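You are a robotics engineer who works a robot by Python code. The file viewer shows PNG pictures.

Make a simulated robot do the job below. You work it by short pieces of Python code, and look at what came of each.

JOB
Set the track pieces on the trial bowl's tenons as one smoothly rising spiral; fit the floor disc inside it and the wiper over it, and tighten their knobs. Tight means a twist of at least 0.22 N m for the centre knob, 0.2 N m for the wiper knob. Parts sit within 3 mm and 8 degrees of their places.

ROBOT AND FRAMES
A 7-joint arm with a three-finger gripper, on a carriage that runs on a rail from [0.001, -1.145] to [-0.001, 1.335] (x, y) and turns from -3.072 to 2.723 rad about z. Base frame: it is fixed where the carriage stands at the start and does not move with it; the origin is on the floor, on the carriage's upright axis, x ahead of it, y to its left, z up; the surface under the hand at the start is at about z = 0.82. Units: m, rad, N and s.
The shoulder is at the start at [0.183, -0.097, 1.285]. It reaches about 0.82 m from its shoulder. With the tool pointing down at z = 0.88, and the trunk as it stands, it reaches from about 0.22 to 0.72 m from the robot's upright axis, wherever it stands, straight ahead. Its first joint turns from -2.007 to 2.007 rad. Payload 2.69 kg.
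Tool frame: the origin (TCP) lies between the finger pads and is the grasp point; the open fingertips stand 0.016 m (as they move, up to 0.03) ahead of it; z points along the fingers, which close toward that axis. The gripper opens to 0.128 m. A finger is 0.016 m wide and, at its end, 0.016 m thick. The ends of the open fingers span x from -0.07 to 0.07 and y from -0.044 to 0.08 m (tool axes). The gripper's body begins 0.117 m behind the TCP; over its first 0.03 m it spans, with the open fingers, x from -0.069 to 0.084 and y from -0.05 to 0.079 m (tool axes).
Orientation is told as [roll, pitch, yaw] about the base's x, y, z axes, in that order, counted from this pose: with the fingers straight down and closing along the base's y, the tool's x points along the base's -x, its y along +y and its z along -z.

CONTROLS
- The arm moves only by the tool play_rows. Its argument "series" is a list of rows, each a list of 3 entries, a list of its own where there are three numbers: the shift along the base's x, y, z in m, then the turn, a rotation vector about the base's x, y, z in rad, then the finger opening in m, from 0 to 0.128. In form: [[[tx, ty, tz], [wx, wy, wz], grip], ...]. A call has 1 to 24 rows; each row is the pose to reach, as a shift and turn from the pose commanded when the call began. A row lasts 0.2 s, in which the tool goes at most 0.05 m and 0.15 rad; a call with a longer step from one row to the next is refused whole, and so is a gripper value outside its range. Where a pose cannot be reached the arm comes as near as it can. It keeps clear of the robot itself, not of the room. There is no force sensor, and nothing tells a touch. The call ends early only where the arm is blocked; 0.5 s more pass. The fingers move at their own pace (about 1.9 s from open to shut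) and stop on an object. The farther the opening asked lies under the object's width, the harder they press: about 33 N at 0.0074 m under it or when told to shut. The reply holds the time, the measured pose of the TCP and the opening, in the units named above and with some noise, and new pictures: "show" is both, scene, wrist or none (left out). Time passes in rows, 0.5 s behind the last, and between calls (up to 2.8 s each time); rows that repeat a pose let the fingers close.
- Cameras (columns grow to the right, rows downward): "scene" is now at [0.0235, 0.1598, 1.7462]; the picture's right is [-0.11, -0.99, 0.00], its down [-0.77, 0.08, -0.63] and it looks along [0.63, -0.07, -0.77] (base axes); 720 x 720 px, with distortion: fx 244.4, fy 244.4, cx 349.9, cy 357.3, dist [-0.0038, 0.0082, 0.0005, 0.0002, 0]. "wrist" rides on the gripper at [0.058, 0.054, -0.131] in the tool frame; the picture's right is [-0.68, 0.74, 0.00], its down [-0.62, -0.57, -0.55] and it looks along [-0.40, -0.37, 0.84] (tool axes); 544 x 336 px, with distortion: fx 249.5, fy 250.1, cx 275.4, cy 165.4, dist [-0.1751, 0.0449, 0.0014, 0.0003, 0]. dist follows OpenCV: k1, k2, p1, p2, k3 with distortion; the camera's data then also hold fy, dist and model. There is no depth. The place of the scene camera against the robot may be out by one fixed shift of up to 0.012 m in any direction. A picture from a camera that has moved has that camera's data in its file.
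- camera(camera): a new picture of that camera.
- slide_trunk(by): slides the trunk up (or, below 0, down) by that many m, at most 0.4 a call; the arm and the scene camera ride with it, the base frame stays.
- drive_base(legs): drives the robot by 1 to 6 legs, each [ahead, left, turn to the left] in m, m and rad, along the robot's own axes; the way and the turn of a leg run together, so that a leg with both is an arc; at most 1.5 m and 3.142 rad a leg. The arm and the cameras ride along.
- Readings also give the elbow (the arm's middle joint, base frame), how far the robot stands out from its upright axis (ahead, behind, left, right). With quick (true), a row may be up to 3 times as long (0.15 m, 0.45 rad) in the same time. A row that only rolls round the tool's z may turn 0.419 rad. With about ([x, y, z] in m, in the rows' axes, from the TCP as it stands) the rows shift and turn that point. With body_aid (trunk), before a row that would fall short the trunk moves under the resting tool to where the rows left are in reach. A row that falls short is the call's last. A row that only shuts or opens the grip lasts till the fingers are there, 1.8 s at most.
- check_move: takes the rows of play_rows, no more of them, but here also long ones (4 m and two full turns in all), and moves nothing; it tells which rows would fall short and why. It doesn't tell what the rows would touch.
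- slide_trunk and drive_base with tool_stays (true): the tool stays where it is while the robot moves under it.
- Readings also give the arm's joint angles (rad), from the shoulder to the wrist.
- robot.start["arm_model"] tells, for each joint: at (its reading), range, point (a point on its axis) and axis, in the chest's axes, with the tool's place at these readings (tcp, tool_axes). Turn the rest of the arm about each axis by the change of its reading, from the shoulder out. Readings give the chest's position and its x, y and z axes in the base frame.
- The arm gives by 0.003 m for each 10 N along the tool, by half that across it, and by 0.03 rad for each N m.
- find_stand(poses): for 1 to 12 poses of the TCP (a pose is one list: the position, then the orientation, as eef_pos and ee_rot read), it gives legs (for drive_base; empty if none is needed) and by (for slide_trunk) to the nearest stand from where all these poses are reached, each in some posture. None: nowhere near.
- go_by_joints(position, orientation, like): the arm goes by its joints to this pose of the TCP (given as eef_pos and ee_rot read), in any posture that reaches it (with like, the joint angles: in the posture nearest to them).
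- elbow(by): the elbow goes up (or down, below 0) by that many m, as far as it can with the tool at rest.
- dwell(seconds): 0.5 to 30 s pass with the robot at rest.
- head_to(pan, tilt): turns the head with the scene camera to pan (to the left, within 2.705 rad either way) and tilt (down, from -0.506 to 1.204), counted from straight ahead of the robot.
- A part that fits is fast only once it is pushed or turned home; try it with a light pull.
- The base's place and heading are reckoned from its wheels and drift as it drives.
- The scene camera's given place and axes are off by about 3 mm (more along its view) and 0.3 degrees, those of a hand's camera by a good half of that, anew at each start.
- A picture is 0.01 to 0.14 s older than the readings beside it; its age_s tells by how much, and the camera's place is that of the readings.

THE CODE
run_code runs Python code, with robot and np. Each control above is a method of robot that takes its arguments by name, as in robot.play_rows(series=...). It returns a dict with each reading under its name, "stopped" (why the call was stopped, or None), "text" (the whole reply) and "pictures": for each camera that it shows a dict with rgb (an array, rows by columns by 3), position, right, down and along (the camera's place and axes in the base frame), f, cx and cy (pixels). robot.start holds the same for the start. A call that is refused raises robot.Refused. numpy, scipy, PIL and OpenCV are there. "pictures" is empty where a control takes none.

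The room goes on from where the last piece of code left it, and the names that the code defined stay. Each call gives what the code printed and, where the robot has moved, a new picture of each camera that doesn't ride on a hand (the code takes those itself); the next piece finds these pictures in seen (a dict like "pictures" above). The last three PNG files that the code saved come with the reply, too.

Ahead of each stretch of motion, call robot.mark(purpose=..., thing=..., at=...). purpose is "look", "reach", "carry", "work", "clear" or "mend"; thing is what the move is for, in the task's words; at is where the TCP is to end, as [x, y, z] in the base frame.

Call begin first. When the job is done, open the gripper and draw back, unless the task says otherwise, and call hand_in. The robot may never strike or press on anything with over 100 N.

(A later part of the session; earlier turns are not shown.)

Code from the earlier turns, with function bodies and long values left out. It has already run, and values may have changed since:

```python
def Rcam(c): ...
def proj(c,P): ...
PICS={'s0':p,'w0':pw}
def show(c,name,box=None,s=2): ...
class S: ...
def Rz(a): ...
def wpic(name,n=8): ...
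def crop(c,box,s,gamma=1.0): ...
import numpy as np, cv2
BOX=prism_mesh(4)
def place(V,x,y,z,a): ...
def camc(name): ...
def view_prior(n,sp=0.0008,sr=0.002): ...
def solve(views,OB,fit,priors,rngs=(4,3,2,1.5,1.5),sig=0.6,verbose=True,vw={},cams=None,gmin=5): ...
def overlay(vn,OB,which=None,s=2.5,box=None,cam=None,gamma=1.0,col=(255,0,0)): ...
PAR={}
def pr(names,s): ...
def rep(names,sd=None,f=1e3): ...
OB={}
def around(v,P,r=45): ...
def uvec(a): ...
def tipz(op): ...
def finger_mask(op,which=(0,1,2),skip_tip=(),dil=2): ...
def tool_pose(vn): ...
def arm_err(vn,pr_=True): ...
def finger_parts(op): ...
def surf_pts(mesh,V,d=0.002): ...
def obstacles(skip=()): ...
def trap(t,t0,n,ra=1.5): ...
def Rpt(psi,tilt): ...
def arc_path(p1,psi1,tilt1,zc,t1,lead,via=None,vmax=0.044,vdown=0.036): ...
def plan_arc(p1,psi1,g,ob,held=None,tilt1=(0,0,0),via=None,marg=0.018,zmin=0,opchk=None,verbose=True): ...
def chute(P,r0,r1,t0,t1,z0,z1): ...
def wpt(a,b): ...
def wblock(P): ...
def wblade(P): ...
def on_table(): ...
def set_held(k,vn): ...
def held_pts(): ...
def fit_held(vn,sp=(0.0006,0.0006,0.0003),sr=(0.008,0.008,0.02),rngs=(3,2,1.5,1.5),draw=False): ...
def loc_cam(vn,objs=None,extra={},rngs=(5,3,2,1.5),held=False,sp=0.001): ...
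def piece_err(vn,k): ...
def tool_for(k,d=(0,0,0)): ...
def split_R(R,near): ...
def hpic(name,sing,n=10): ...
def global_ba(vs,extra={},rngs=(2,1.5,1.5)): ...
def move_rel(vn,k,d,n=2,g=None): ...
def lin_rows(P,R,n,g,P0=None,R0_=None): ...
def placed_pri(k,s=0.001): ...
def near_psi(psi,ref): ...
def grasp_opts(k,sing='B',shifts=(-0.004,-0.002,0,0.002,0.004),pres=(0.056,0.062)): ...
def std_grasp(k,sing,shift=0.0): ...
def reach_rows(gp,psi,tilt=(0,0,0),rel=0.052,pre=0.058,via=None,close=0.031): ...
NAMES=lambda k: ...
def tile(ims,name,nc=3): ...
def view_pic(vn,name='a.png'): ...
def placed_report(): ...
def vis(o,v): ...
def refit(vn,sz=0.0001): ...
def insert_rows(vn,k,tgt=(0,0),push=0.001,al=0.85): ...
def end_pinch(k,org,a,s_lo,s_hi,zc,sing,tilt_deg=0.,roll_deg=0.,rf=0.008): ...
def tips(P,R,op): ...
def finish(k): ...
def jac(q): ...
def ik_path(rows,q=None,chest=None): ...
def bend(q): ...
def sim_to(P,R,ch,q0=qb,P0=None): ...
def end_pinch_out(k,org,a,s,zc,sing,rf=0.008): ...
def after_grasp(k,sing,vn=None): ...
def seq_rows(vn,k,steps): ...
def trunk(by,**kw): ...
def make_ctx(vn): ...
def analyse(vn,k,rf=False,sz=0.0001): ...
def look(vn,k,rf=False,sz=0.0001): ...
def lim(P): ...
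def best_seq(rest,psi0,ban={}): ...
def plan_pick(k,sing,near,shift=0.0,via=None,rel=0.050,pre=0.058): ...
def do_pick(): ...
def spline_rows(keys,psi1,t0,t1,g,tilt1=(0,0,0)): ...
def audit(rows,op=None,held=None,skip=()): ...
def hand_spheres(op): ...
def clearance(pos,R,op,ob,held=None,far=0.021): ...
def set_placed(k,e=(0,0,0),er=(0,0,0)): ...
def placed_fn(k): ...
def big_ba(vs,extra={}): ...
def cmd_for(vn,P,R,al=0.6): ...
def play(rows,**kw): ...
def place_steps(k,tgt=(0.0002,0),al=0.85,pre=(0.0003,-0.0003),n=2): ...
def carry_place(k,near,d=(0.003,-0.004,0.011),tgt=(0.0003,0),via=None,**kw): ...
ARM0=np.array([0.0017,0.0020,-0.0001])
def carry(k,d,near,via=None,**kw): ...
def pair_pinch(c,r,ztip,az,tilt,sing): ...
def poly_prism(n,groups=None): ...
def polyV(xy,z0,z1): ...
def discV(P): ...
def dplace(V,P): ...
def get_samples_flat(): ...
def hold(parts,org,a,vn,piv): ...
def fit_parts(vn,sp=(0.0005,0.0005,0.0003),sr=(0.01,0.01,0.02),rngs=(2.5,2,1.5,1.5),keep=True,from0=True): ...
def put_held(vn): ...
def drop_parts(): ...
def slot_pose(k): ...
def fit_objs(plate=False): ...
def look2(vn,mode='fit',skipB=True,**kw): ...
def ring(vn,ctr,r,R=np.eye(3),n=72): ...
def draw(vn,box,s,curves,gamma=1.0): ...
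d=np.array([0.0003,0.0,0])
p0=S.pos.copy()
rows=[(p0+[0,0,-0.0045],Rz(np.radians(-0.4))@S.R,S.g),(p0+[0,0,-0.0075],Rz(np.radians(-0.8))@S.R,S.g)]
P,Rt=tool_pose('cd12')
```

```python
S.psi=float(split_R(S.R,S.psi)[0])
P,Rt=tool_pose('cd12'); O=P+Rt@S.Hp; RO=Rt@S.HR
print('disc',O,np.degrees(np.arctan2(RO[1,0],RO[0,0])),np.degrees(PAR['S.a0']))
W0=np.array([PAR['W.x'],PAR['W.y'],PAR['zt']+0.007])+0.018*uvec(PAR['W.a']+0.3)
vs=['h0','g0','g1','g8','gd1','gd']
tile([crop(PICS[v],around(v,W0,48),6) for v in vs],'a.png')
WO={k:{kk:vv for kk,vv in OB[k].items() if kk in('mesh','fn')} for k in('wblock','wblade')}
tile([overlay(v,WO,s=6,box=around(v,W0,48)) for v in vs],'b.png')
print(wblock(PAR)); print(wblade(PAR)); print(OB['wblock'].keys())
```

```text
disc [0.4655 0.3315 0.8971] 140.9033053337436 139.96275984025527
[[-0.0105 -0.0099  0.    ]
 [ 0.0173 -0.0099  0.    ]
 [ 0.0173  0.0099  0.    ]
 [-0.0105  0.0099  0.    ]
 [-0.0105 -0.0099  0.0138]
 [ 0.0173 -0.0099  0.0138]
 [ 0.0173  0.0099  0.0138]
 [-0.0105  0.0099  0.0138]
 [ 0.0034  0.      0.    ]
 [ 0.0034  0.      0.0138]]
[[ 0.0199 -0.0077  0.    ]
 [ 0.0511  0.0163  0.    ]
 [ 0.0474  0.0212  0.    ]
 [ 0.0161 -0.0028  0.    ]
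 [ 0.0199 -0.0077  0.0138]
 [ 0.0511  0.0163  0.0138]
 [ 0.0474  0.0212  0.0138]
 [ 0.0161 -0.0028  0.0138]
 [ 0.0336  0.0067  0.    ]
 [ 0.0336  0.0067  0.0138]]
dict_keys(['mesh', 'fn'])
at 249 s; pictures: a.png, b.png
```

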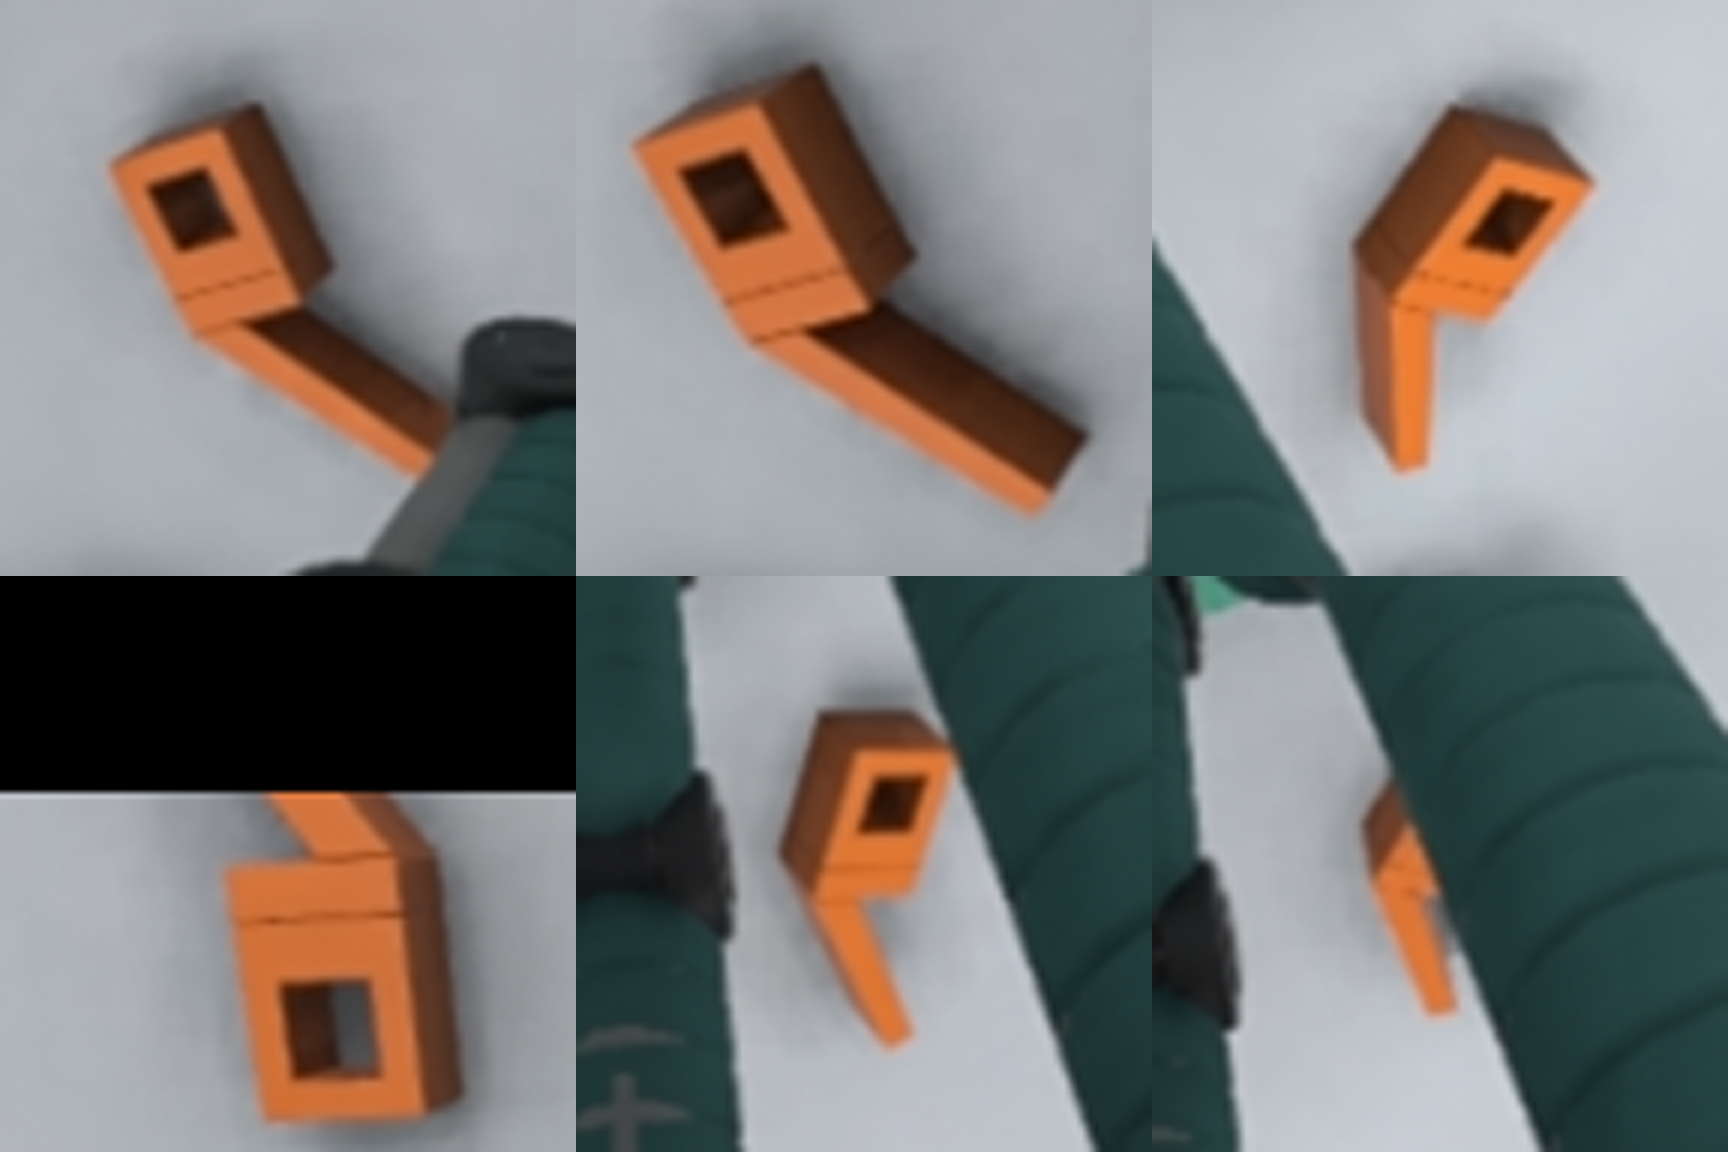

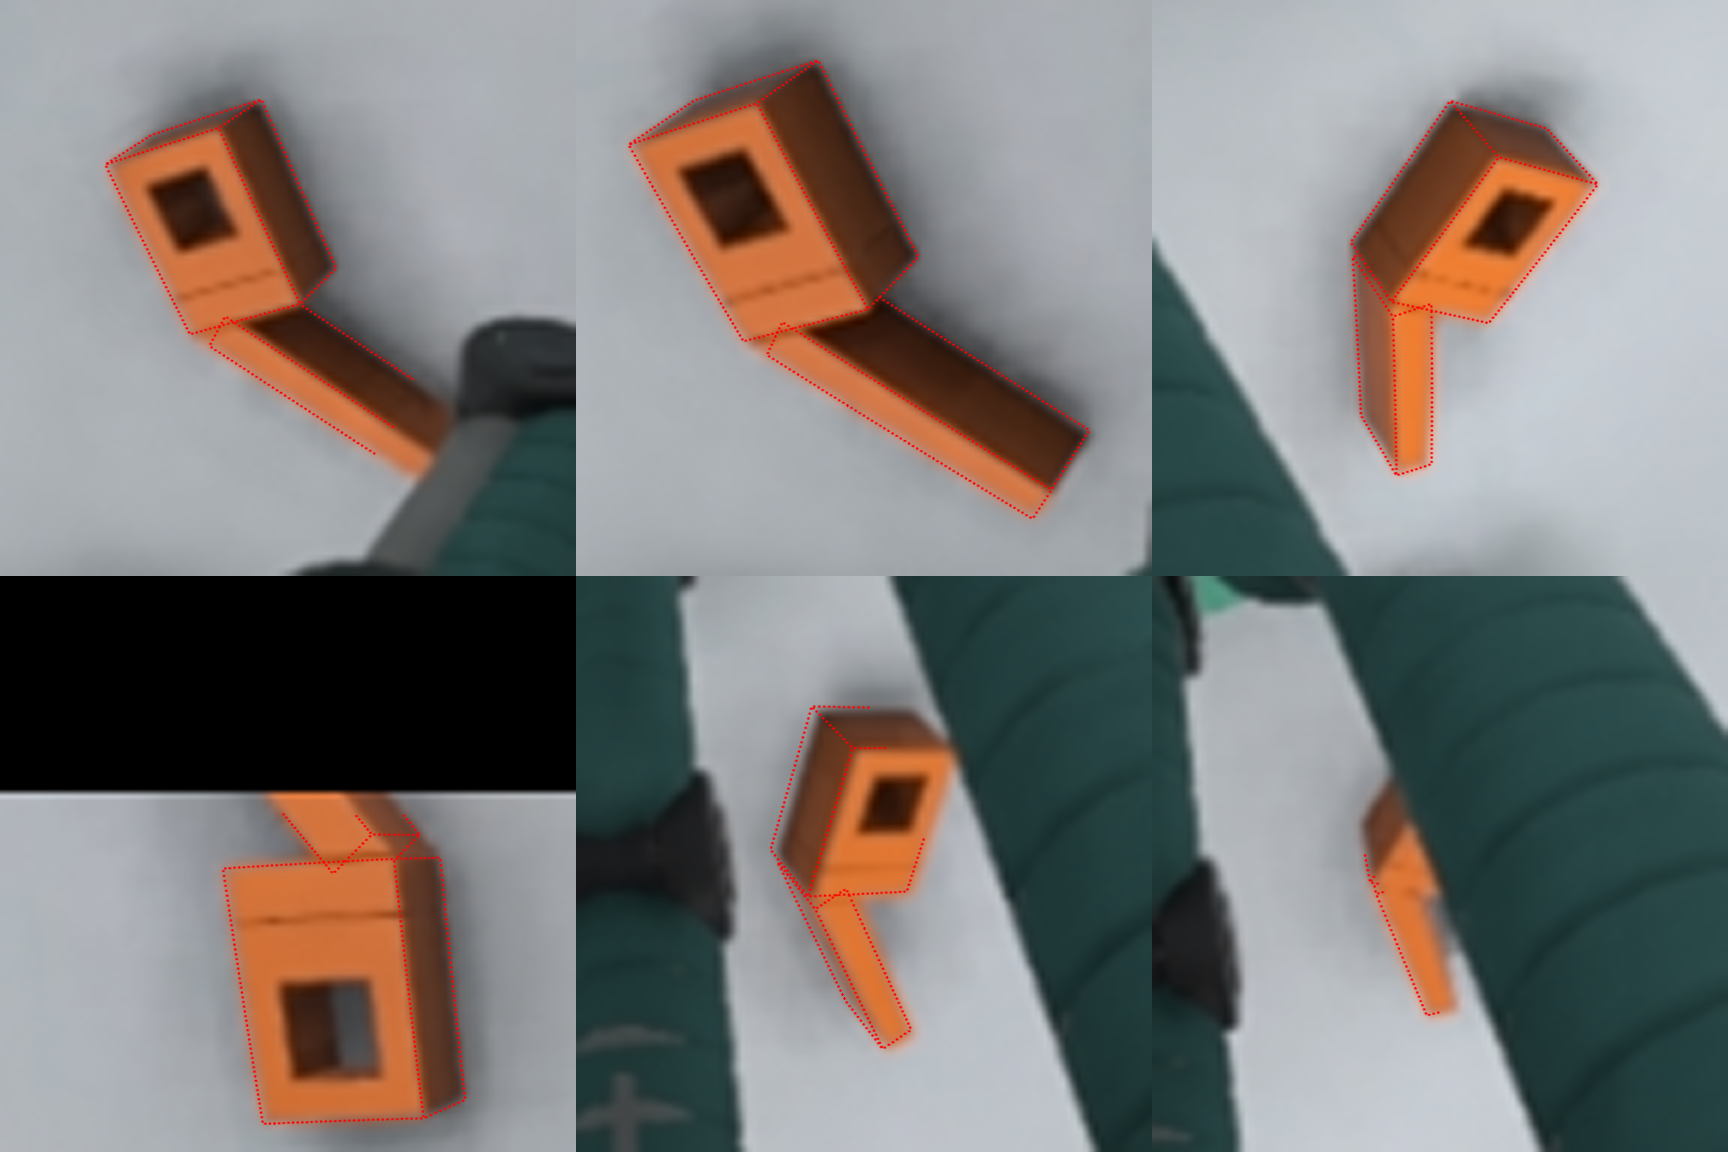

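```python
PAR.update({'W.hx':0.,'W.hy':0.,'W.hole':0.0105,'W.hole2':0.0105})
Q4=poly_prism(4)
def whole(P): 
    a,b=P['W.hole']/2,P['W.hole2']/2; return polyV(np.array([[-a,-b],[a,-b],[a,b],[-a,b]])+[P['W.hx'],P['W.hy']],P['W.h']-0.00005,P['W.h']+0.00005)
def wblade2(P):
    u=np.array([np.cos(P['W.ba']),np.sin(P['W.ba'])]); n=np.array([-u[1],u[0]]); c=np.array([P['W.bx'],P['W.by']]); t=P['W.bt']/2
    a=c-t*n; b=c+t*n; a0=a+u*(P['W.f']-a[0])/u[0]; b0=b+u*(P['W.f']-b[0])/u[0]
    return polyV([a0,a+u*P['W.bl'],b+u*P['W.bl'],b0],0,P['W.h'])
wp=lambda V,P: place(V,P['W.x'],P['W.y'],P['zt'],P['W.a'])
WO={'wblock':dict(mesh=BOX,fn=lambda P: wp(wblock(P),P)),'wblade':dict(mesh=Q4,fn=lambda P: wp(wblade2(P),P)),'whole':dict(mesh=Q4,fn=lambda P: wp(whole(P),P))}
vs=['h0','g0','g1','g8']
names=['W.x','W.y','W.h','W.hw','W.b','W.f','W.bl','W.bt','W.by','W.hole','W.hole2','W.hy']
pri=pr(names,0.001)|pr(['W.a','W.ba'],0.03)
for v in vs: pri|=view_prior(v,0.0003,0.0005)
old=dict(PAR)
sd,st_=solve(vs,WO,list(WO),pri,rngs=(2,1.5,1.5),verbose=False)
rep(names,sd); print(np.degrees([PAR['W.a'],PAR['W.ba']]))
tile([overlay(v,WO,s=9,box=around(v,np.array([PAR['W.x'],PAR['W.y'],0.83]),40)) for v in vs],'a.png',2)
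Pp=np.array([PAR['P.x'],PAR['P.y'],PAR['B.z']+0.1])
good=[]
for v in PICS:
    if 'cpos' not in PICS[v]: continue
    try: cc=camc(v)
    except Exception: continue
    u=proj(cc,Pp)[0]; d=np.linalg.norm(cc['position']-Pp); q=(Pp-cc['position'])@Rcam(cc).T
    if 10<u[0]<534 and 10<u[1]<326 and d<0.25 and q[2]>0.5*d: good.append(v); print(v,np.round(u),round(d,3),round(np.degrees(np.arcsin((cc['position']-Pp)[2]/d))),end=' | ')
```

```text
W.x=649.57±0.18  W.y=-74.71±0.19  W.h=13.84±0.11  W.hw=9.94±0.05  W.b=10.03±0.10  W.f=17.73±0.10  W.bl=40.46±0.23  W.bt=6.32±0.12  W.by=-5.75±0.14  W.hole=11.07±0.13  W.hole2=11.01±0.14  W.hy=-0.05±0.08
[193.8296  37.4034]
a1 [509. 267.] 0.212 22 | b1 [512. 260.] 0.213 21 | c1 [525. 275.] 0.211 18 | a2 [272. 308.] 0.187 26 | b2 [275. 310.] 0.19 25 | c2 [270. 325.] 0.186 22 | a3 [392. 214.] 0.132 40 | b3 [395. 220.] 0.129 39 | c3 [403. 238.] 0.126 35 | a4 [363. 295.] 0.19 26 | b4 [354. 305.] 0.193 25 | c4 [358. 317.] 0.189 22 | a11 [166. 271.] 0.229 30 | b11 [170. 279.] 0.232 29 | c11 [166. 288.] 0.228 27 | a12 [248. 245.] 0.188 39 | b12 [252. 250.] 0.191 38 | c12 [251. 262.] 0.185 35 | a13 [313. 169.] 0.149 55 | b13 [316. 177.] 0.149 53 | c13 [319. 189.] 0.144 50 | a14 [342. 231.] 0.191 40 | b14 [333. 231.] 0.188 41 | c14 [334. 241.] 0.183 38 | h15 [465. 227.] 0.155 30 | g15 [522. 302.] 0.14 17 | ad [424. 224.] 0.24 35 | bd [428. 234.] 0.235 33 | cd [435. 247.] 0.228 30 | cd2 [439. 253.] 0.225 29 | cd3 [439. 253.] 0.225 29 | cd4 [439. 254.] 0.224 29 | cd5 [439. 254.] 0.224 29 | cd6 [441. 257.] 0.221 29 | cd7 [446. 266.] 0.218 27 | cd8 [446. 266.] 0.218 26 | cd9 [446. 266.] 0.218 26 | cd10 [449. 272.] 0.217 25 | cd11 [457. 285.] 0.212 23 | cd12 [463. 292.] 0.21 21 |
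at 249 s; pictures: a.png
```

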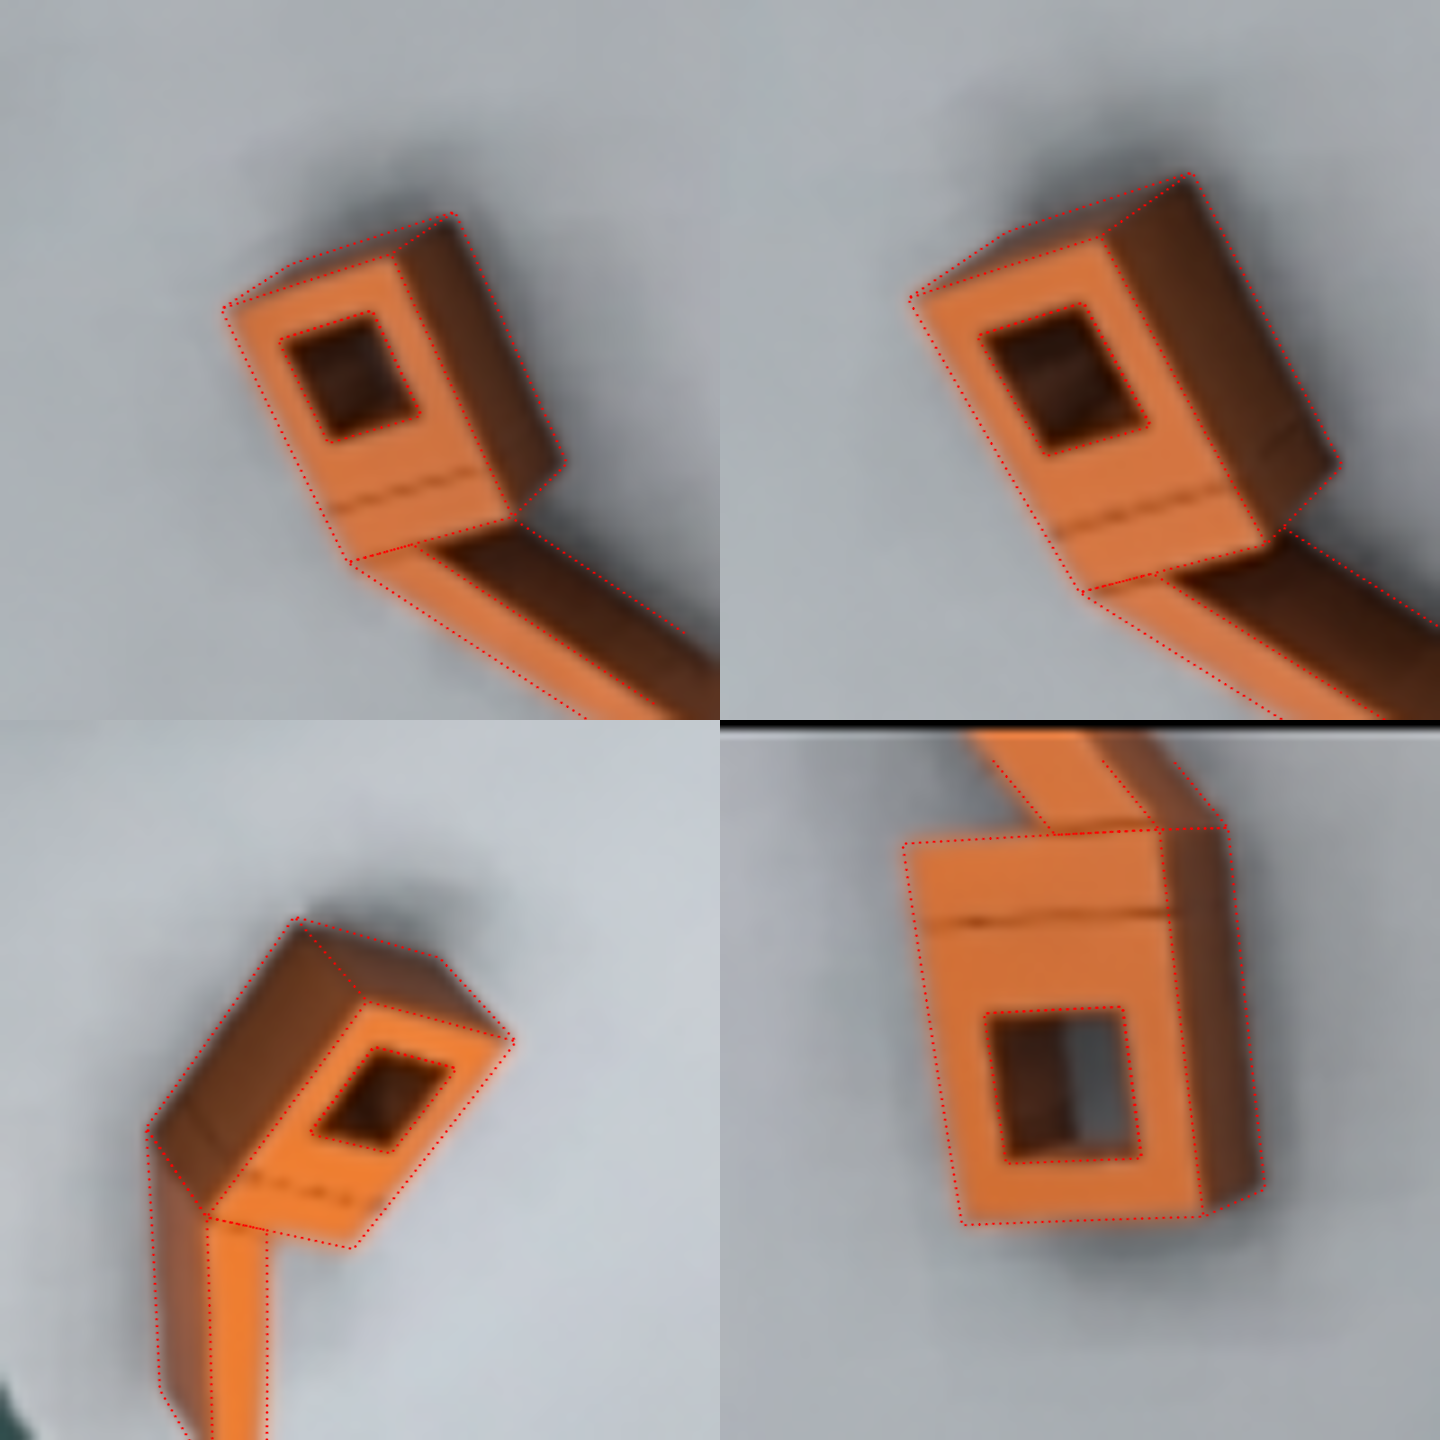

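```python
for k in WO: OB[k]=WO[k]
PO={k:{kk:vv for kk,vv in OB[k].items() if kk in('mesh','fn','efilter')} for k in('post','neck','pstud')}
vs=['c3','b3','c13','a13','c12','c14','h15','cd6','c2','c4']
tile([crop(PICS[v],around(v,Pp,30),9) for v in vs[:6]],'a.png')
tile([overlay(v,PO,s=9,box=around(v,Pp,30)) for v in vs[:6]],'b.png')
for k in (10,11,12): V=OB[f'k{k}']['fn'](PAR); print(k,np.round(V[:,2].max()-PAR['B.z'],4))
```

```text
10 0.0667
11 0.0709
12 0.0751
at 249 s; pictures: a.png, b.png
```

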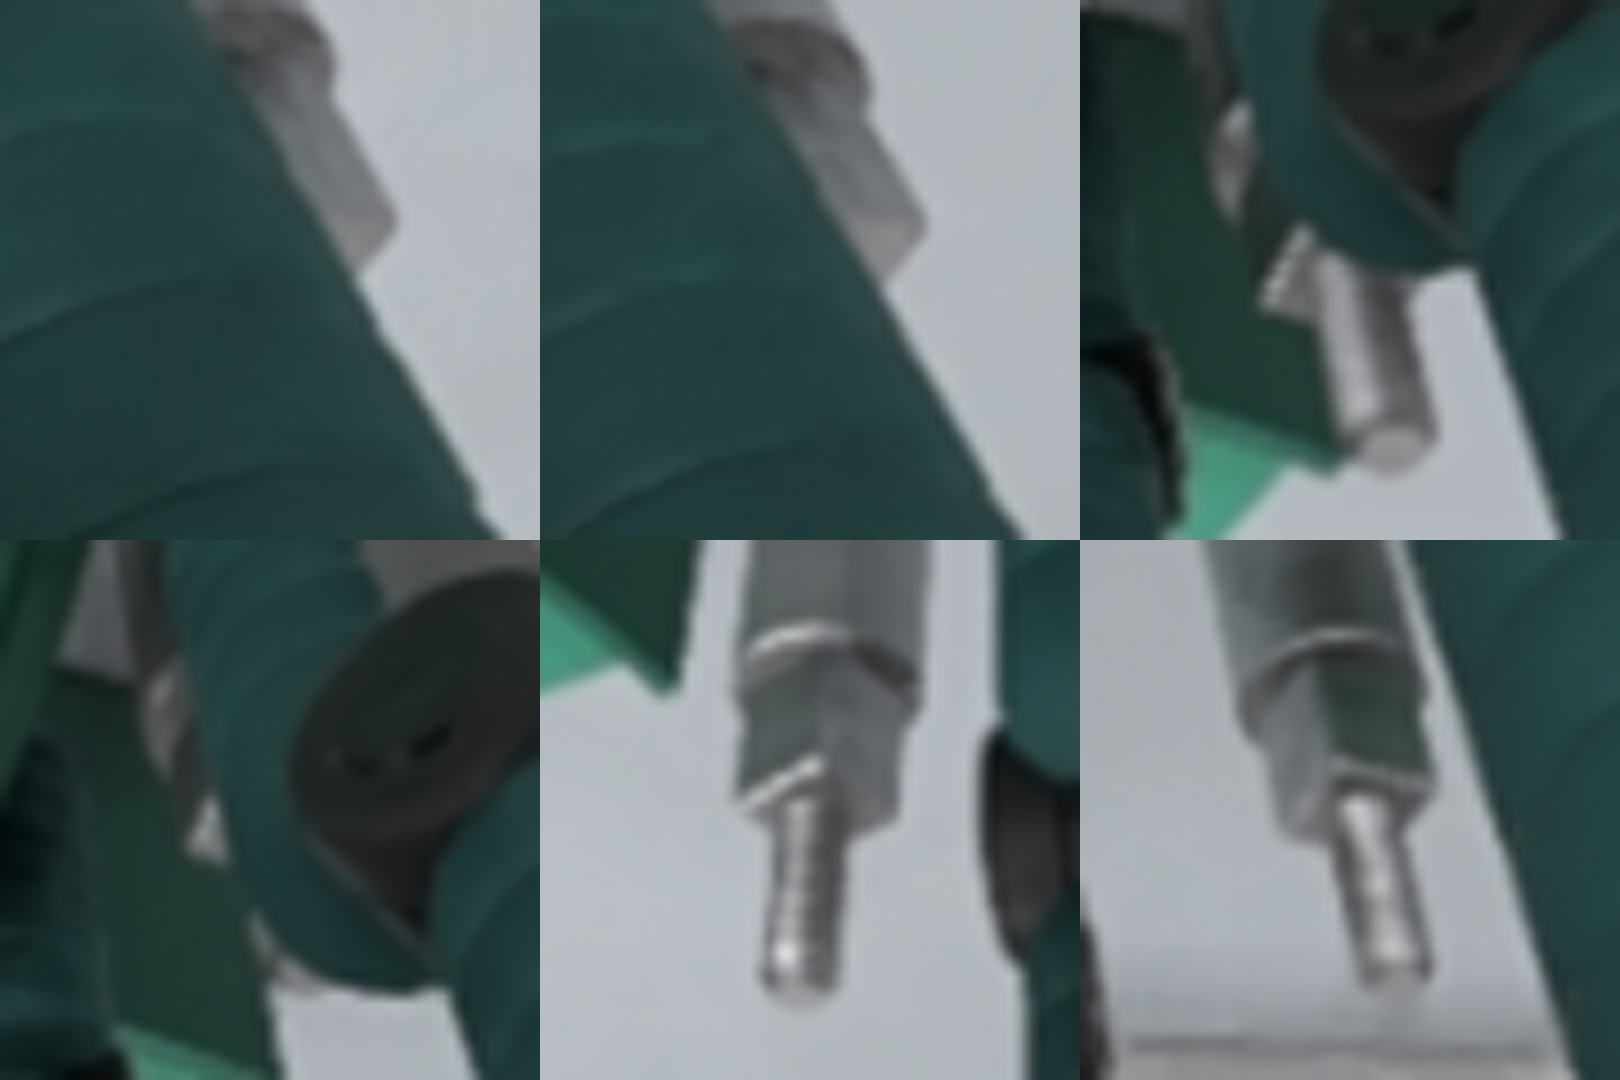

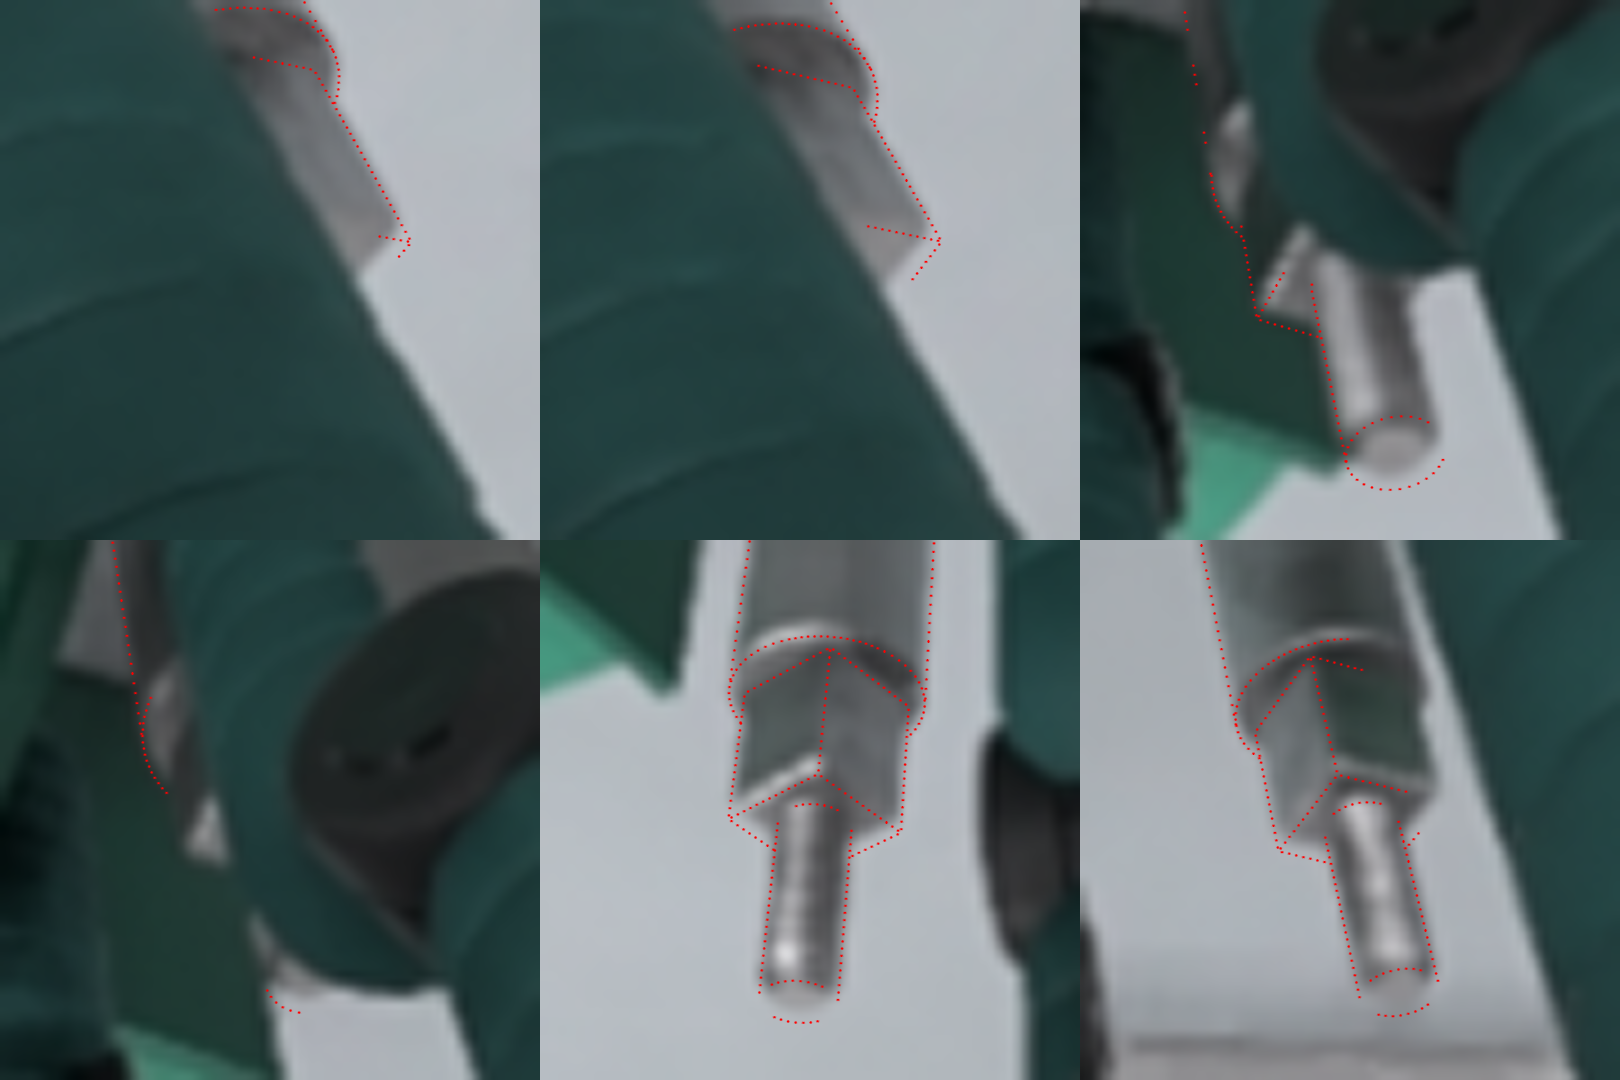

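```python
old=dict(PAR)
vs=['c2','b2','c4','b4','c12','b12','c11','c14','b14','a14','cd','cd6','cd11','b1','c13']
sd,st_=solve(vs,PO,list(PO),pr(['P.x','P.y','P.h1','P.h2','P.h3','P.sq','P.r','P.sr'],0.001)|pr(['P.a'],0.03),rngs=(2,1.5,1.5),verbose=False)
rep(['P.x','P.y','P.h1','P.h2','P.h3','P.sq','P.r','P.sr'],sd); print(np.degrees(PAR['P.a']),np.degrees(np.arctan2(PAR['P.y']-PAR['U.y'],PAR['P.x']-PAR['U.x'])), old['P.x'],old['P.y'])
# the disc stays where it is
drop_parts()
PAR['D.x'],PAR['D.y'],PAR['D.a']=O[0],O[1],np.arctan2(RO[1,0],RO[0,0])
for (n,m,V,ef),nn in zip(S.parts[:2],('disc','hub')):
    OB[nn]=dict(mesh=m,fn=lambda P,V=V: place(V,P['D.x'],P['D.y'],P['B.z']+P['pdz']-0.0003,P['D.a']),since=len(PICS),efilter=ef)
print([(k,list(v.keys())) for k,v in OB.items() if k in('k3','stud','disc','KB','wblock')])
rear=np.degrees(PAR['W.a'])-180; psiW=rear-90
gW=np.array([PAR['W.x'],PAR['W.y'],PAR['zt']+0.0015+tipz(0.040)+0.001])+0.0027*uvec(PAR['W.a'])
print(gW,psiW)
rows=reach_rows(gW,psiW,rel=0.040,pre=0.040,close=None)
print(np.round([r[0] for r in rows],3))
audit(rows); print(np.round(ik_path(rows)[[0,-1]],2))
```

```text
P.x=607.24±0.03  P.y=294.44±0.03  P.h1=88.69±0.07  P.h2=100.83±0.05  P.h3=115.79±0.06  P.sq=9.44±0.06  P.r=7.98±0.02  P.sr=2.91±0.03
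-15.165354299520164 -14.636090514501129 0.607242904265833 0.294407112733575
[('stud', ['mesh', 'fn']), ('KB', ['mesh', 'fn']), ('wblock', ['mesh', 'fn']), ('k3', ['mesh', 'fn', 'since']), ('disc', ['mesh', 'fn', 'since', 'efilter'])]
[ 0.6469 -0.0754  0.8517] -76.17036864144842
plan: rows 17 zc 1.047 t1 1 lead 2 start clr 0.5 hand-disc end clr 4.8 hand-wblade
[[ 0.465  0.331  0.942]
 [ 0.465  0.331  0.954]
 [ 0.468  0.324  0.987]
 [ 0.479  0.297  1.021]
 [ 0.495  0.263  1.044]
 [ 0.51   0.228  1.047]
 [ 0.525  0.193  1.047]
 [ 0.541  0.159  1.047]
 [ 0.556  0.124  1.047]
 [ 0.571  0.089  1.046]
 [ 0.587  0.055  1.033]
 [ 0.602  0.02   1.005]
 [ 0.618 -0.015  0.974]
 [ 0.633 -0.049  0.943]
 [ 0.643 -0.073  0.912]
 [ 0.645 -0.077  0.881]
 [ 0.645 -0.077  0.859]
 [ 0.645 -0.077  0.852]]
1-disc 5-disc 8-hub 21 21 21 21 21 21 21 21 21 21 21 21 20 6-wblock 6-wblock | step 0.049 0.064 | 18 every row is in reach
[[ 0.82 -1.68  0.85  1.25 -0.34  1.24  1.09  0.  ]
 [ 0.98 -0.89  1.2   0.9  -0.34  1.23  0.89  0.  ]]
at 249 s; pictures: scene
```

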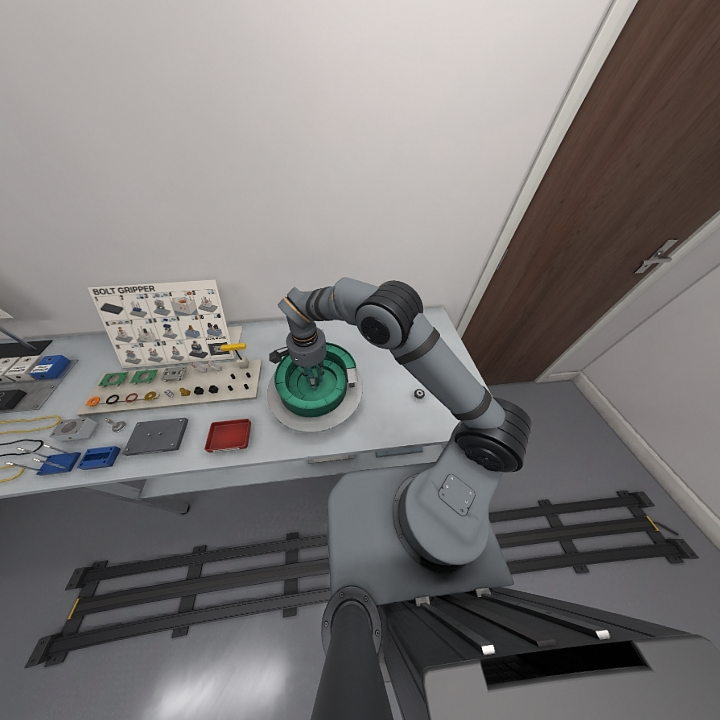

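```python
rows=reach_rows(gW+[0,0,0.0008],psiW,rel=0.040,pre=0.040,close=None)
robot.mark(purpose='clear',thing='floor disc',at=[0.468,0.324,0.987])
play(rows[:1])
robot.mark(purpose='reach',thing='wiper',at=[round(float(x),4) for x in gW])
play(rows[1:]); S.psi=psiW
c=wpic('hw',10); c['mask']=finger_mask(c['open'],dil=1)
make_ctx('hw'); loc_cam('hw',objs=['wblock','wblade','whole'],rngs=(6,4,2,1.5)); 
P,Rt=tool_pose('hw'); print('tcp - grasp point',np.round((P-gW)*1e3,2),'tips above table',np.round((tips(P,Rt,0.040)[:,2]-PAR['zt'])*1e3,1))
view_pic('hw')
```

```text
plan: rows 17 zc 1.047 t1 1 lead 2 start clr 0.5 hand-disc end clr 4.8 hand-wblock
t 250.0 pos [0.4635, 0.3315, 0.9406] err [-1.   0.8 -1.1] [-0.   0.1  0.1] open 0.0394 q [ 0.82 -1.68  0.85  1.25 -0.34  1.24  1.09] chest 1.145
t 253.9 pos [0.645, -0.0765, 0.8534] err [-0.2  0.9  0.8] [ 0.  -0.1 -0.1] open 0.0394 q [ 0.99 -0.89  1.2   0.88 -0.35  1.25  0.89] chest 1.1442
hw cam n 195 res 0.15 sd mm [0.33 0.36 0.5 ] ; hw true-cmd mm [ 0.79  1.44 -0.45] deg [ 0.04 -0.03 -0.12]  eef-true [-1.  -0.6  1.3]
tcp - grasp point [-0.91 -0.56  0.45] tips above table [2.  1.9 2. ]
at 254 s; pictures: scene, a.png
```

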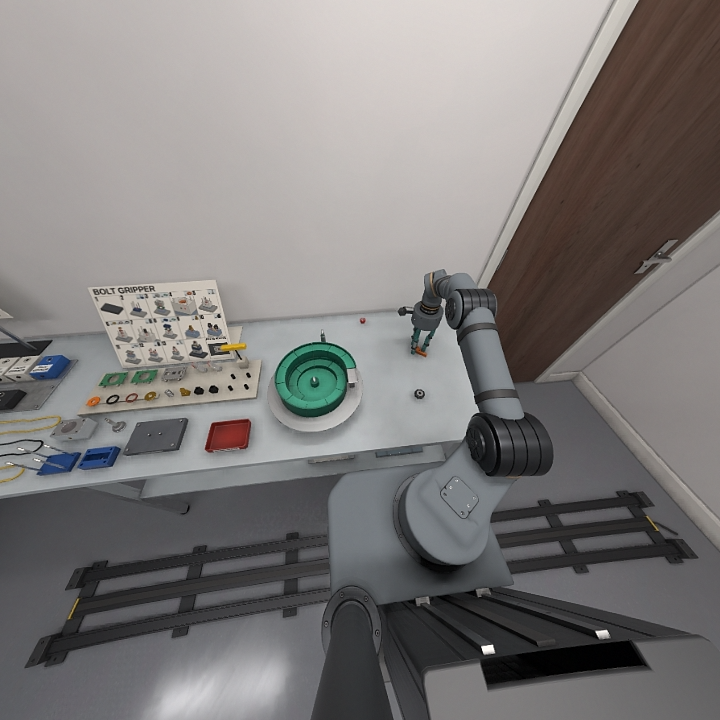

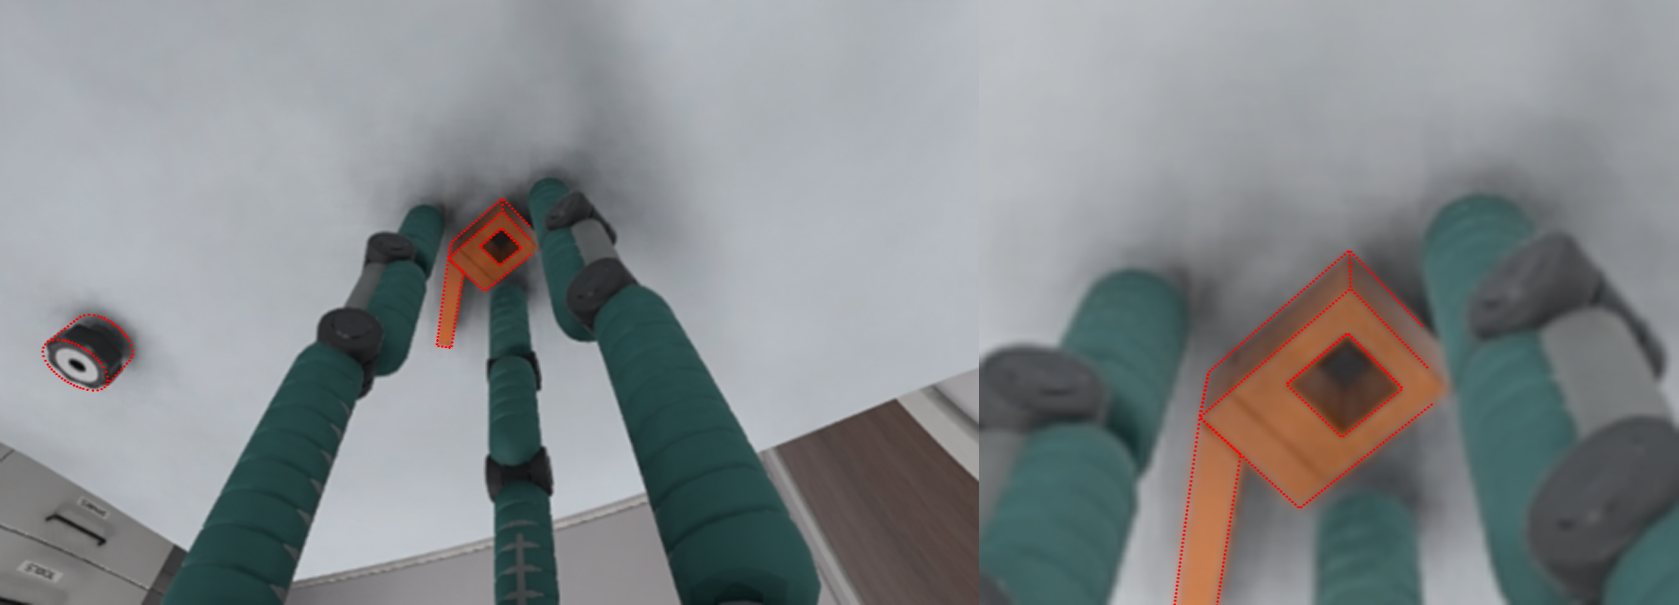

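```python
p1=S.pos+[0.0013,0.0007,-0.0008]
play([(p1,S.R,0.034),(p1,S.R,0.017)])
c=wpic('gw',10); c['mask']=finger_mask(c['open'],dil=1)
# camera pose from the last view plus the measured shift of the hand
Ph,Rh=tool_pose('hw')
print(S.last['opening'])
show(c,'a.png',box=(205,80,345,210),s=8)
print([k for k in PAR if k.startswith('hw') or 'hw' in k], [k for k in PAR if 'gw' in k])
```

```text
t 255.0 pos [0.6467, -0.0762, 0.853] err [0.2 0.5 1.2] [ 0.  -0.1 -0.1] open 0.0245 q [ 0.99 -0.89  1.2   0.87 -0.35  1.25  0.89] chest 1.1442
0.0245
['W.hw', 'hw.0', 'hw.1', 'hw.2', 'hw.3', 'hw.4', 'hw.5'] []
at 255 s; pictures: scene, a.png
```

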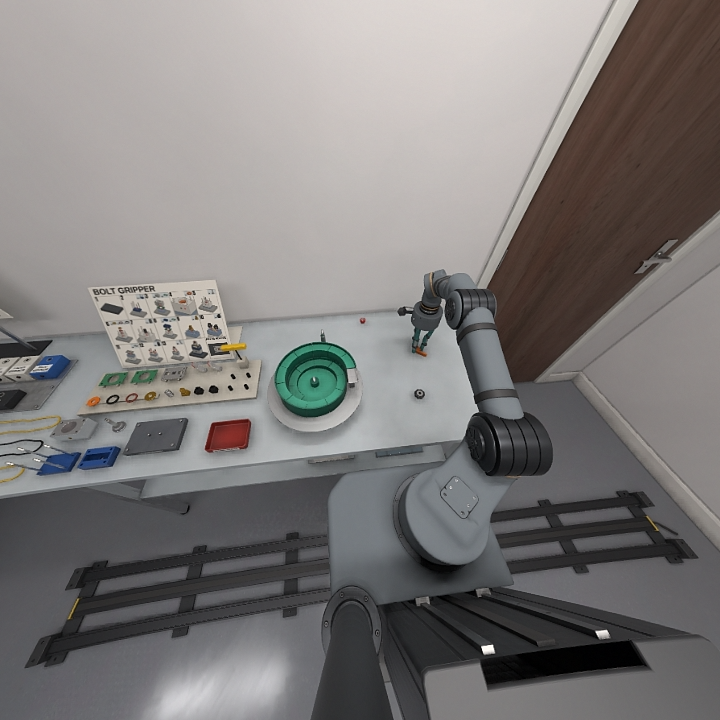

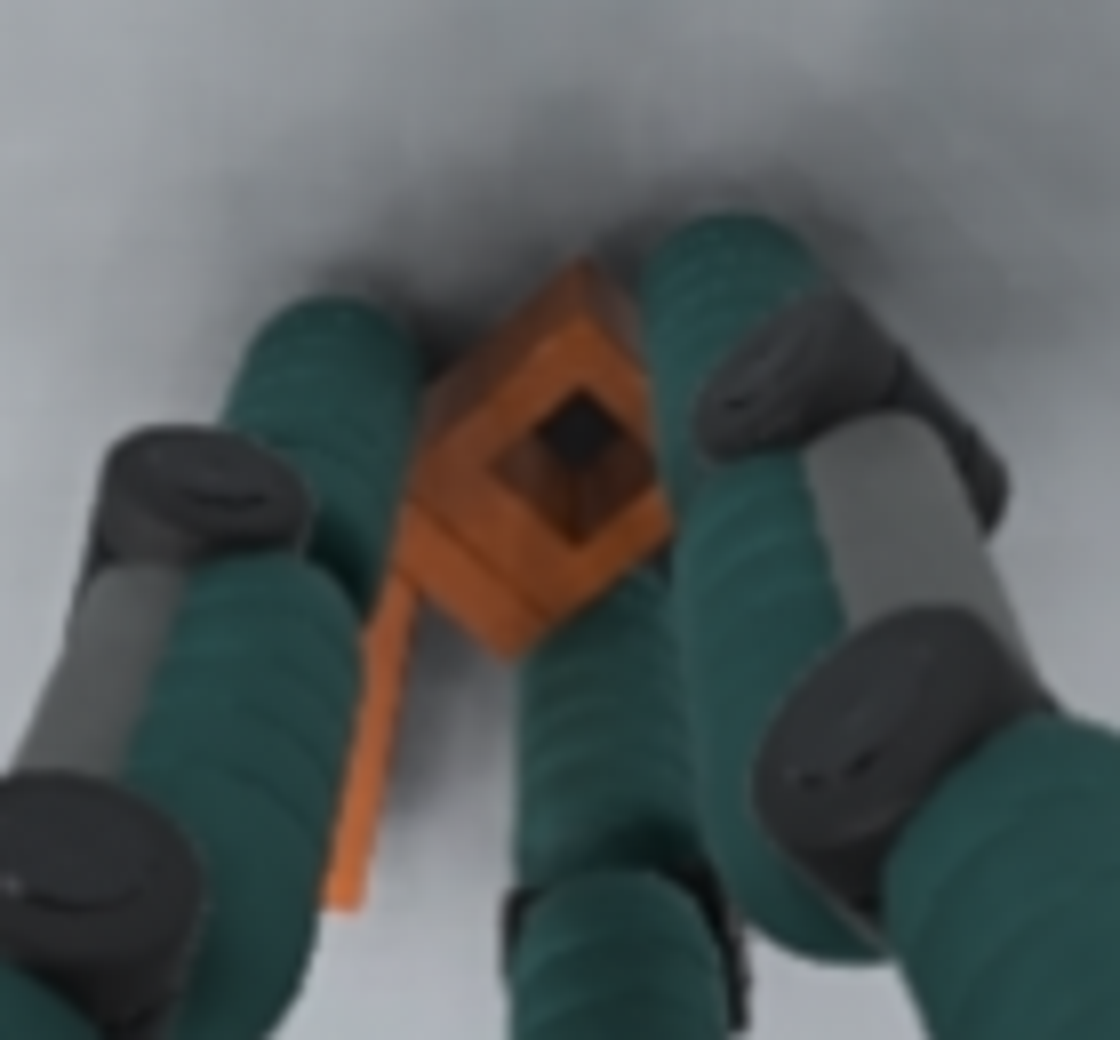

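```python
c=PICS['gw']; c['mask']=finger_mask(c['open'],skip_tip=(1,),dil=1)
make_ctx('gw'); loc_cam('gw',objs=['wblock','wblade','whole'],rngs=(4,3,2,1.5))
parts=[('held',BOX,wblock(PAR),None),('hblade',Q4,wblade2(PAR),None),('hhole',Q4,whole(PAR),None)]
hold(parts,[PAR['W.x'],PAR['W.y'],PAR['zt']],PAR['W.a'],'gw',[0.003,0,0.011])
WO={k:OB.pop(k) for k in('wblock','wblade','whole')}
put_held('gw'); make_ctx('gw'); fit_parts('gw',sp=(0.0005,0.0005,0.0005),sr=(0.015,0.015,0.02)); put_held('gw')
print(np.round(S.Hp*1e3,2),np.round(S.HR,3))
view_pic('gw')
S.target=(np.array([PAR['P.x'],PAR['P.y'],PAR['B.z']+PAR['P.h1']]),Rz(PAR['P.a']+np.pi))
Pt,Rt=tool_for(0,(0,0,0.033)); psi1,tilt1=split_R(Rt,S.psi); print(Pt,psi1,tilt1)
rows=plan_arc(Pt-ARM0,psi1,S.g,obstacles(('held','hblade','hhole')),held_pts(),tilt1,opchk=0.0245)
print(np.round([r[0] for r in rows],3))
audit(rows,0.0245,held_pts(),skip=('held','hblade','hhole'))
```

```text
gw cam n 97 res 0.22 sd mm [0.37 0.42 0.69] ; gw true-cmd mm [0.39 1.19 0.03] deg [ 0.12 -0.04 -0.08]  eef-true [-0.2 -0.7  1.2]
in hand: shift mm [ 0.04 -0.05  0.05] turn deg [-0.04 -0.33  0.32] sd [0.16 0.15 0.39] [0.54 0.64 0.18] n 104 res 0.18
[ 0.13  2.59 32.34] [[-0.007 -1.     0.001]
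 [-1.     0.007  0.007]
 [-0.007 -0.001 -1.   ]]
[0.6045 0.295  1.0522] -105.56440211299824 [-0.0007 -0.007  -0.    ]
plan: rows 14 zc 1.067 t1 0 lead 1 start clr 21.0 hand- end clr 6.0 held-pstud
[[ 0.645 -0.068  0.862]
 [ 0.642 -0.041  0.89 ]
 [ 0.638 -0.007  0.922]
 [ 0.634  0.027  0.953]
 [ 0.63   0.062  0.984]
 [ 0.626  0.096  1.016]
 [ 0.622  0.13   1.047]
 [ 0.618  0.164  1.066]
 [ 0.614  0.198  1.067]
 [ 0.61   0.233  1.067]
 [ 0.606  0.267  1.067]
 [ 0.603  0.288  1.065]
 [ 0.603  0.293  1.056]
 [ 0.603  0.293  1.052]]
21 21 21 21 21 21 21 21 21 21 21 18-pstud 10-pstud 6-pstud | step 0.047 0.047 | 14 every row is in reach
at 255 s; pictures: scene, a.png
```

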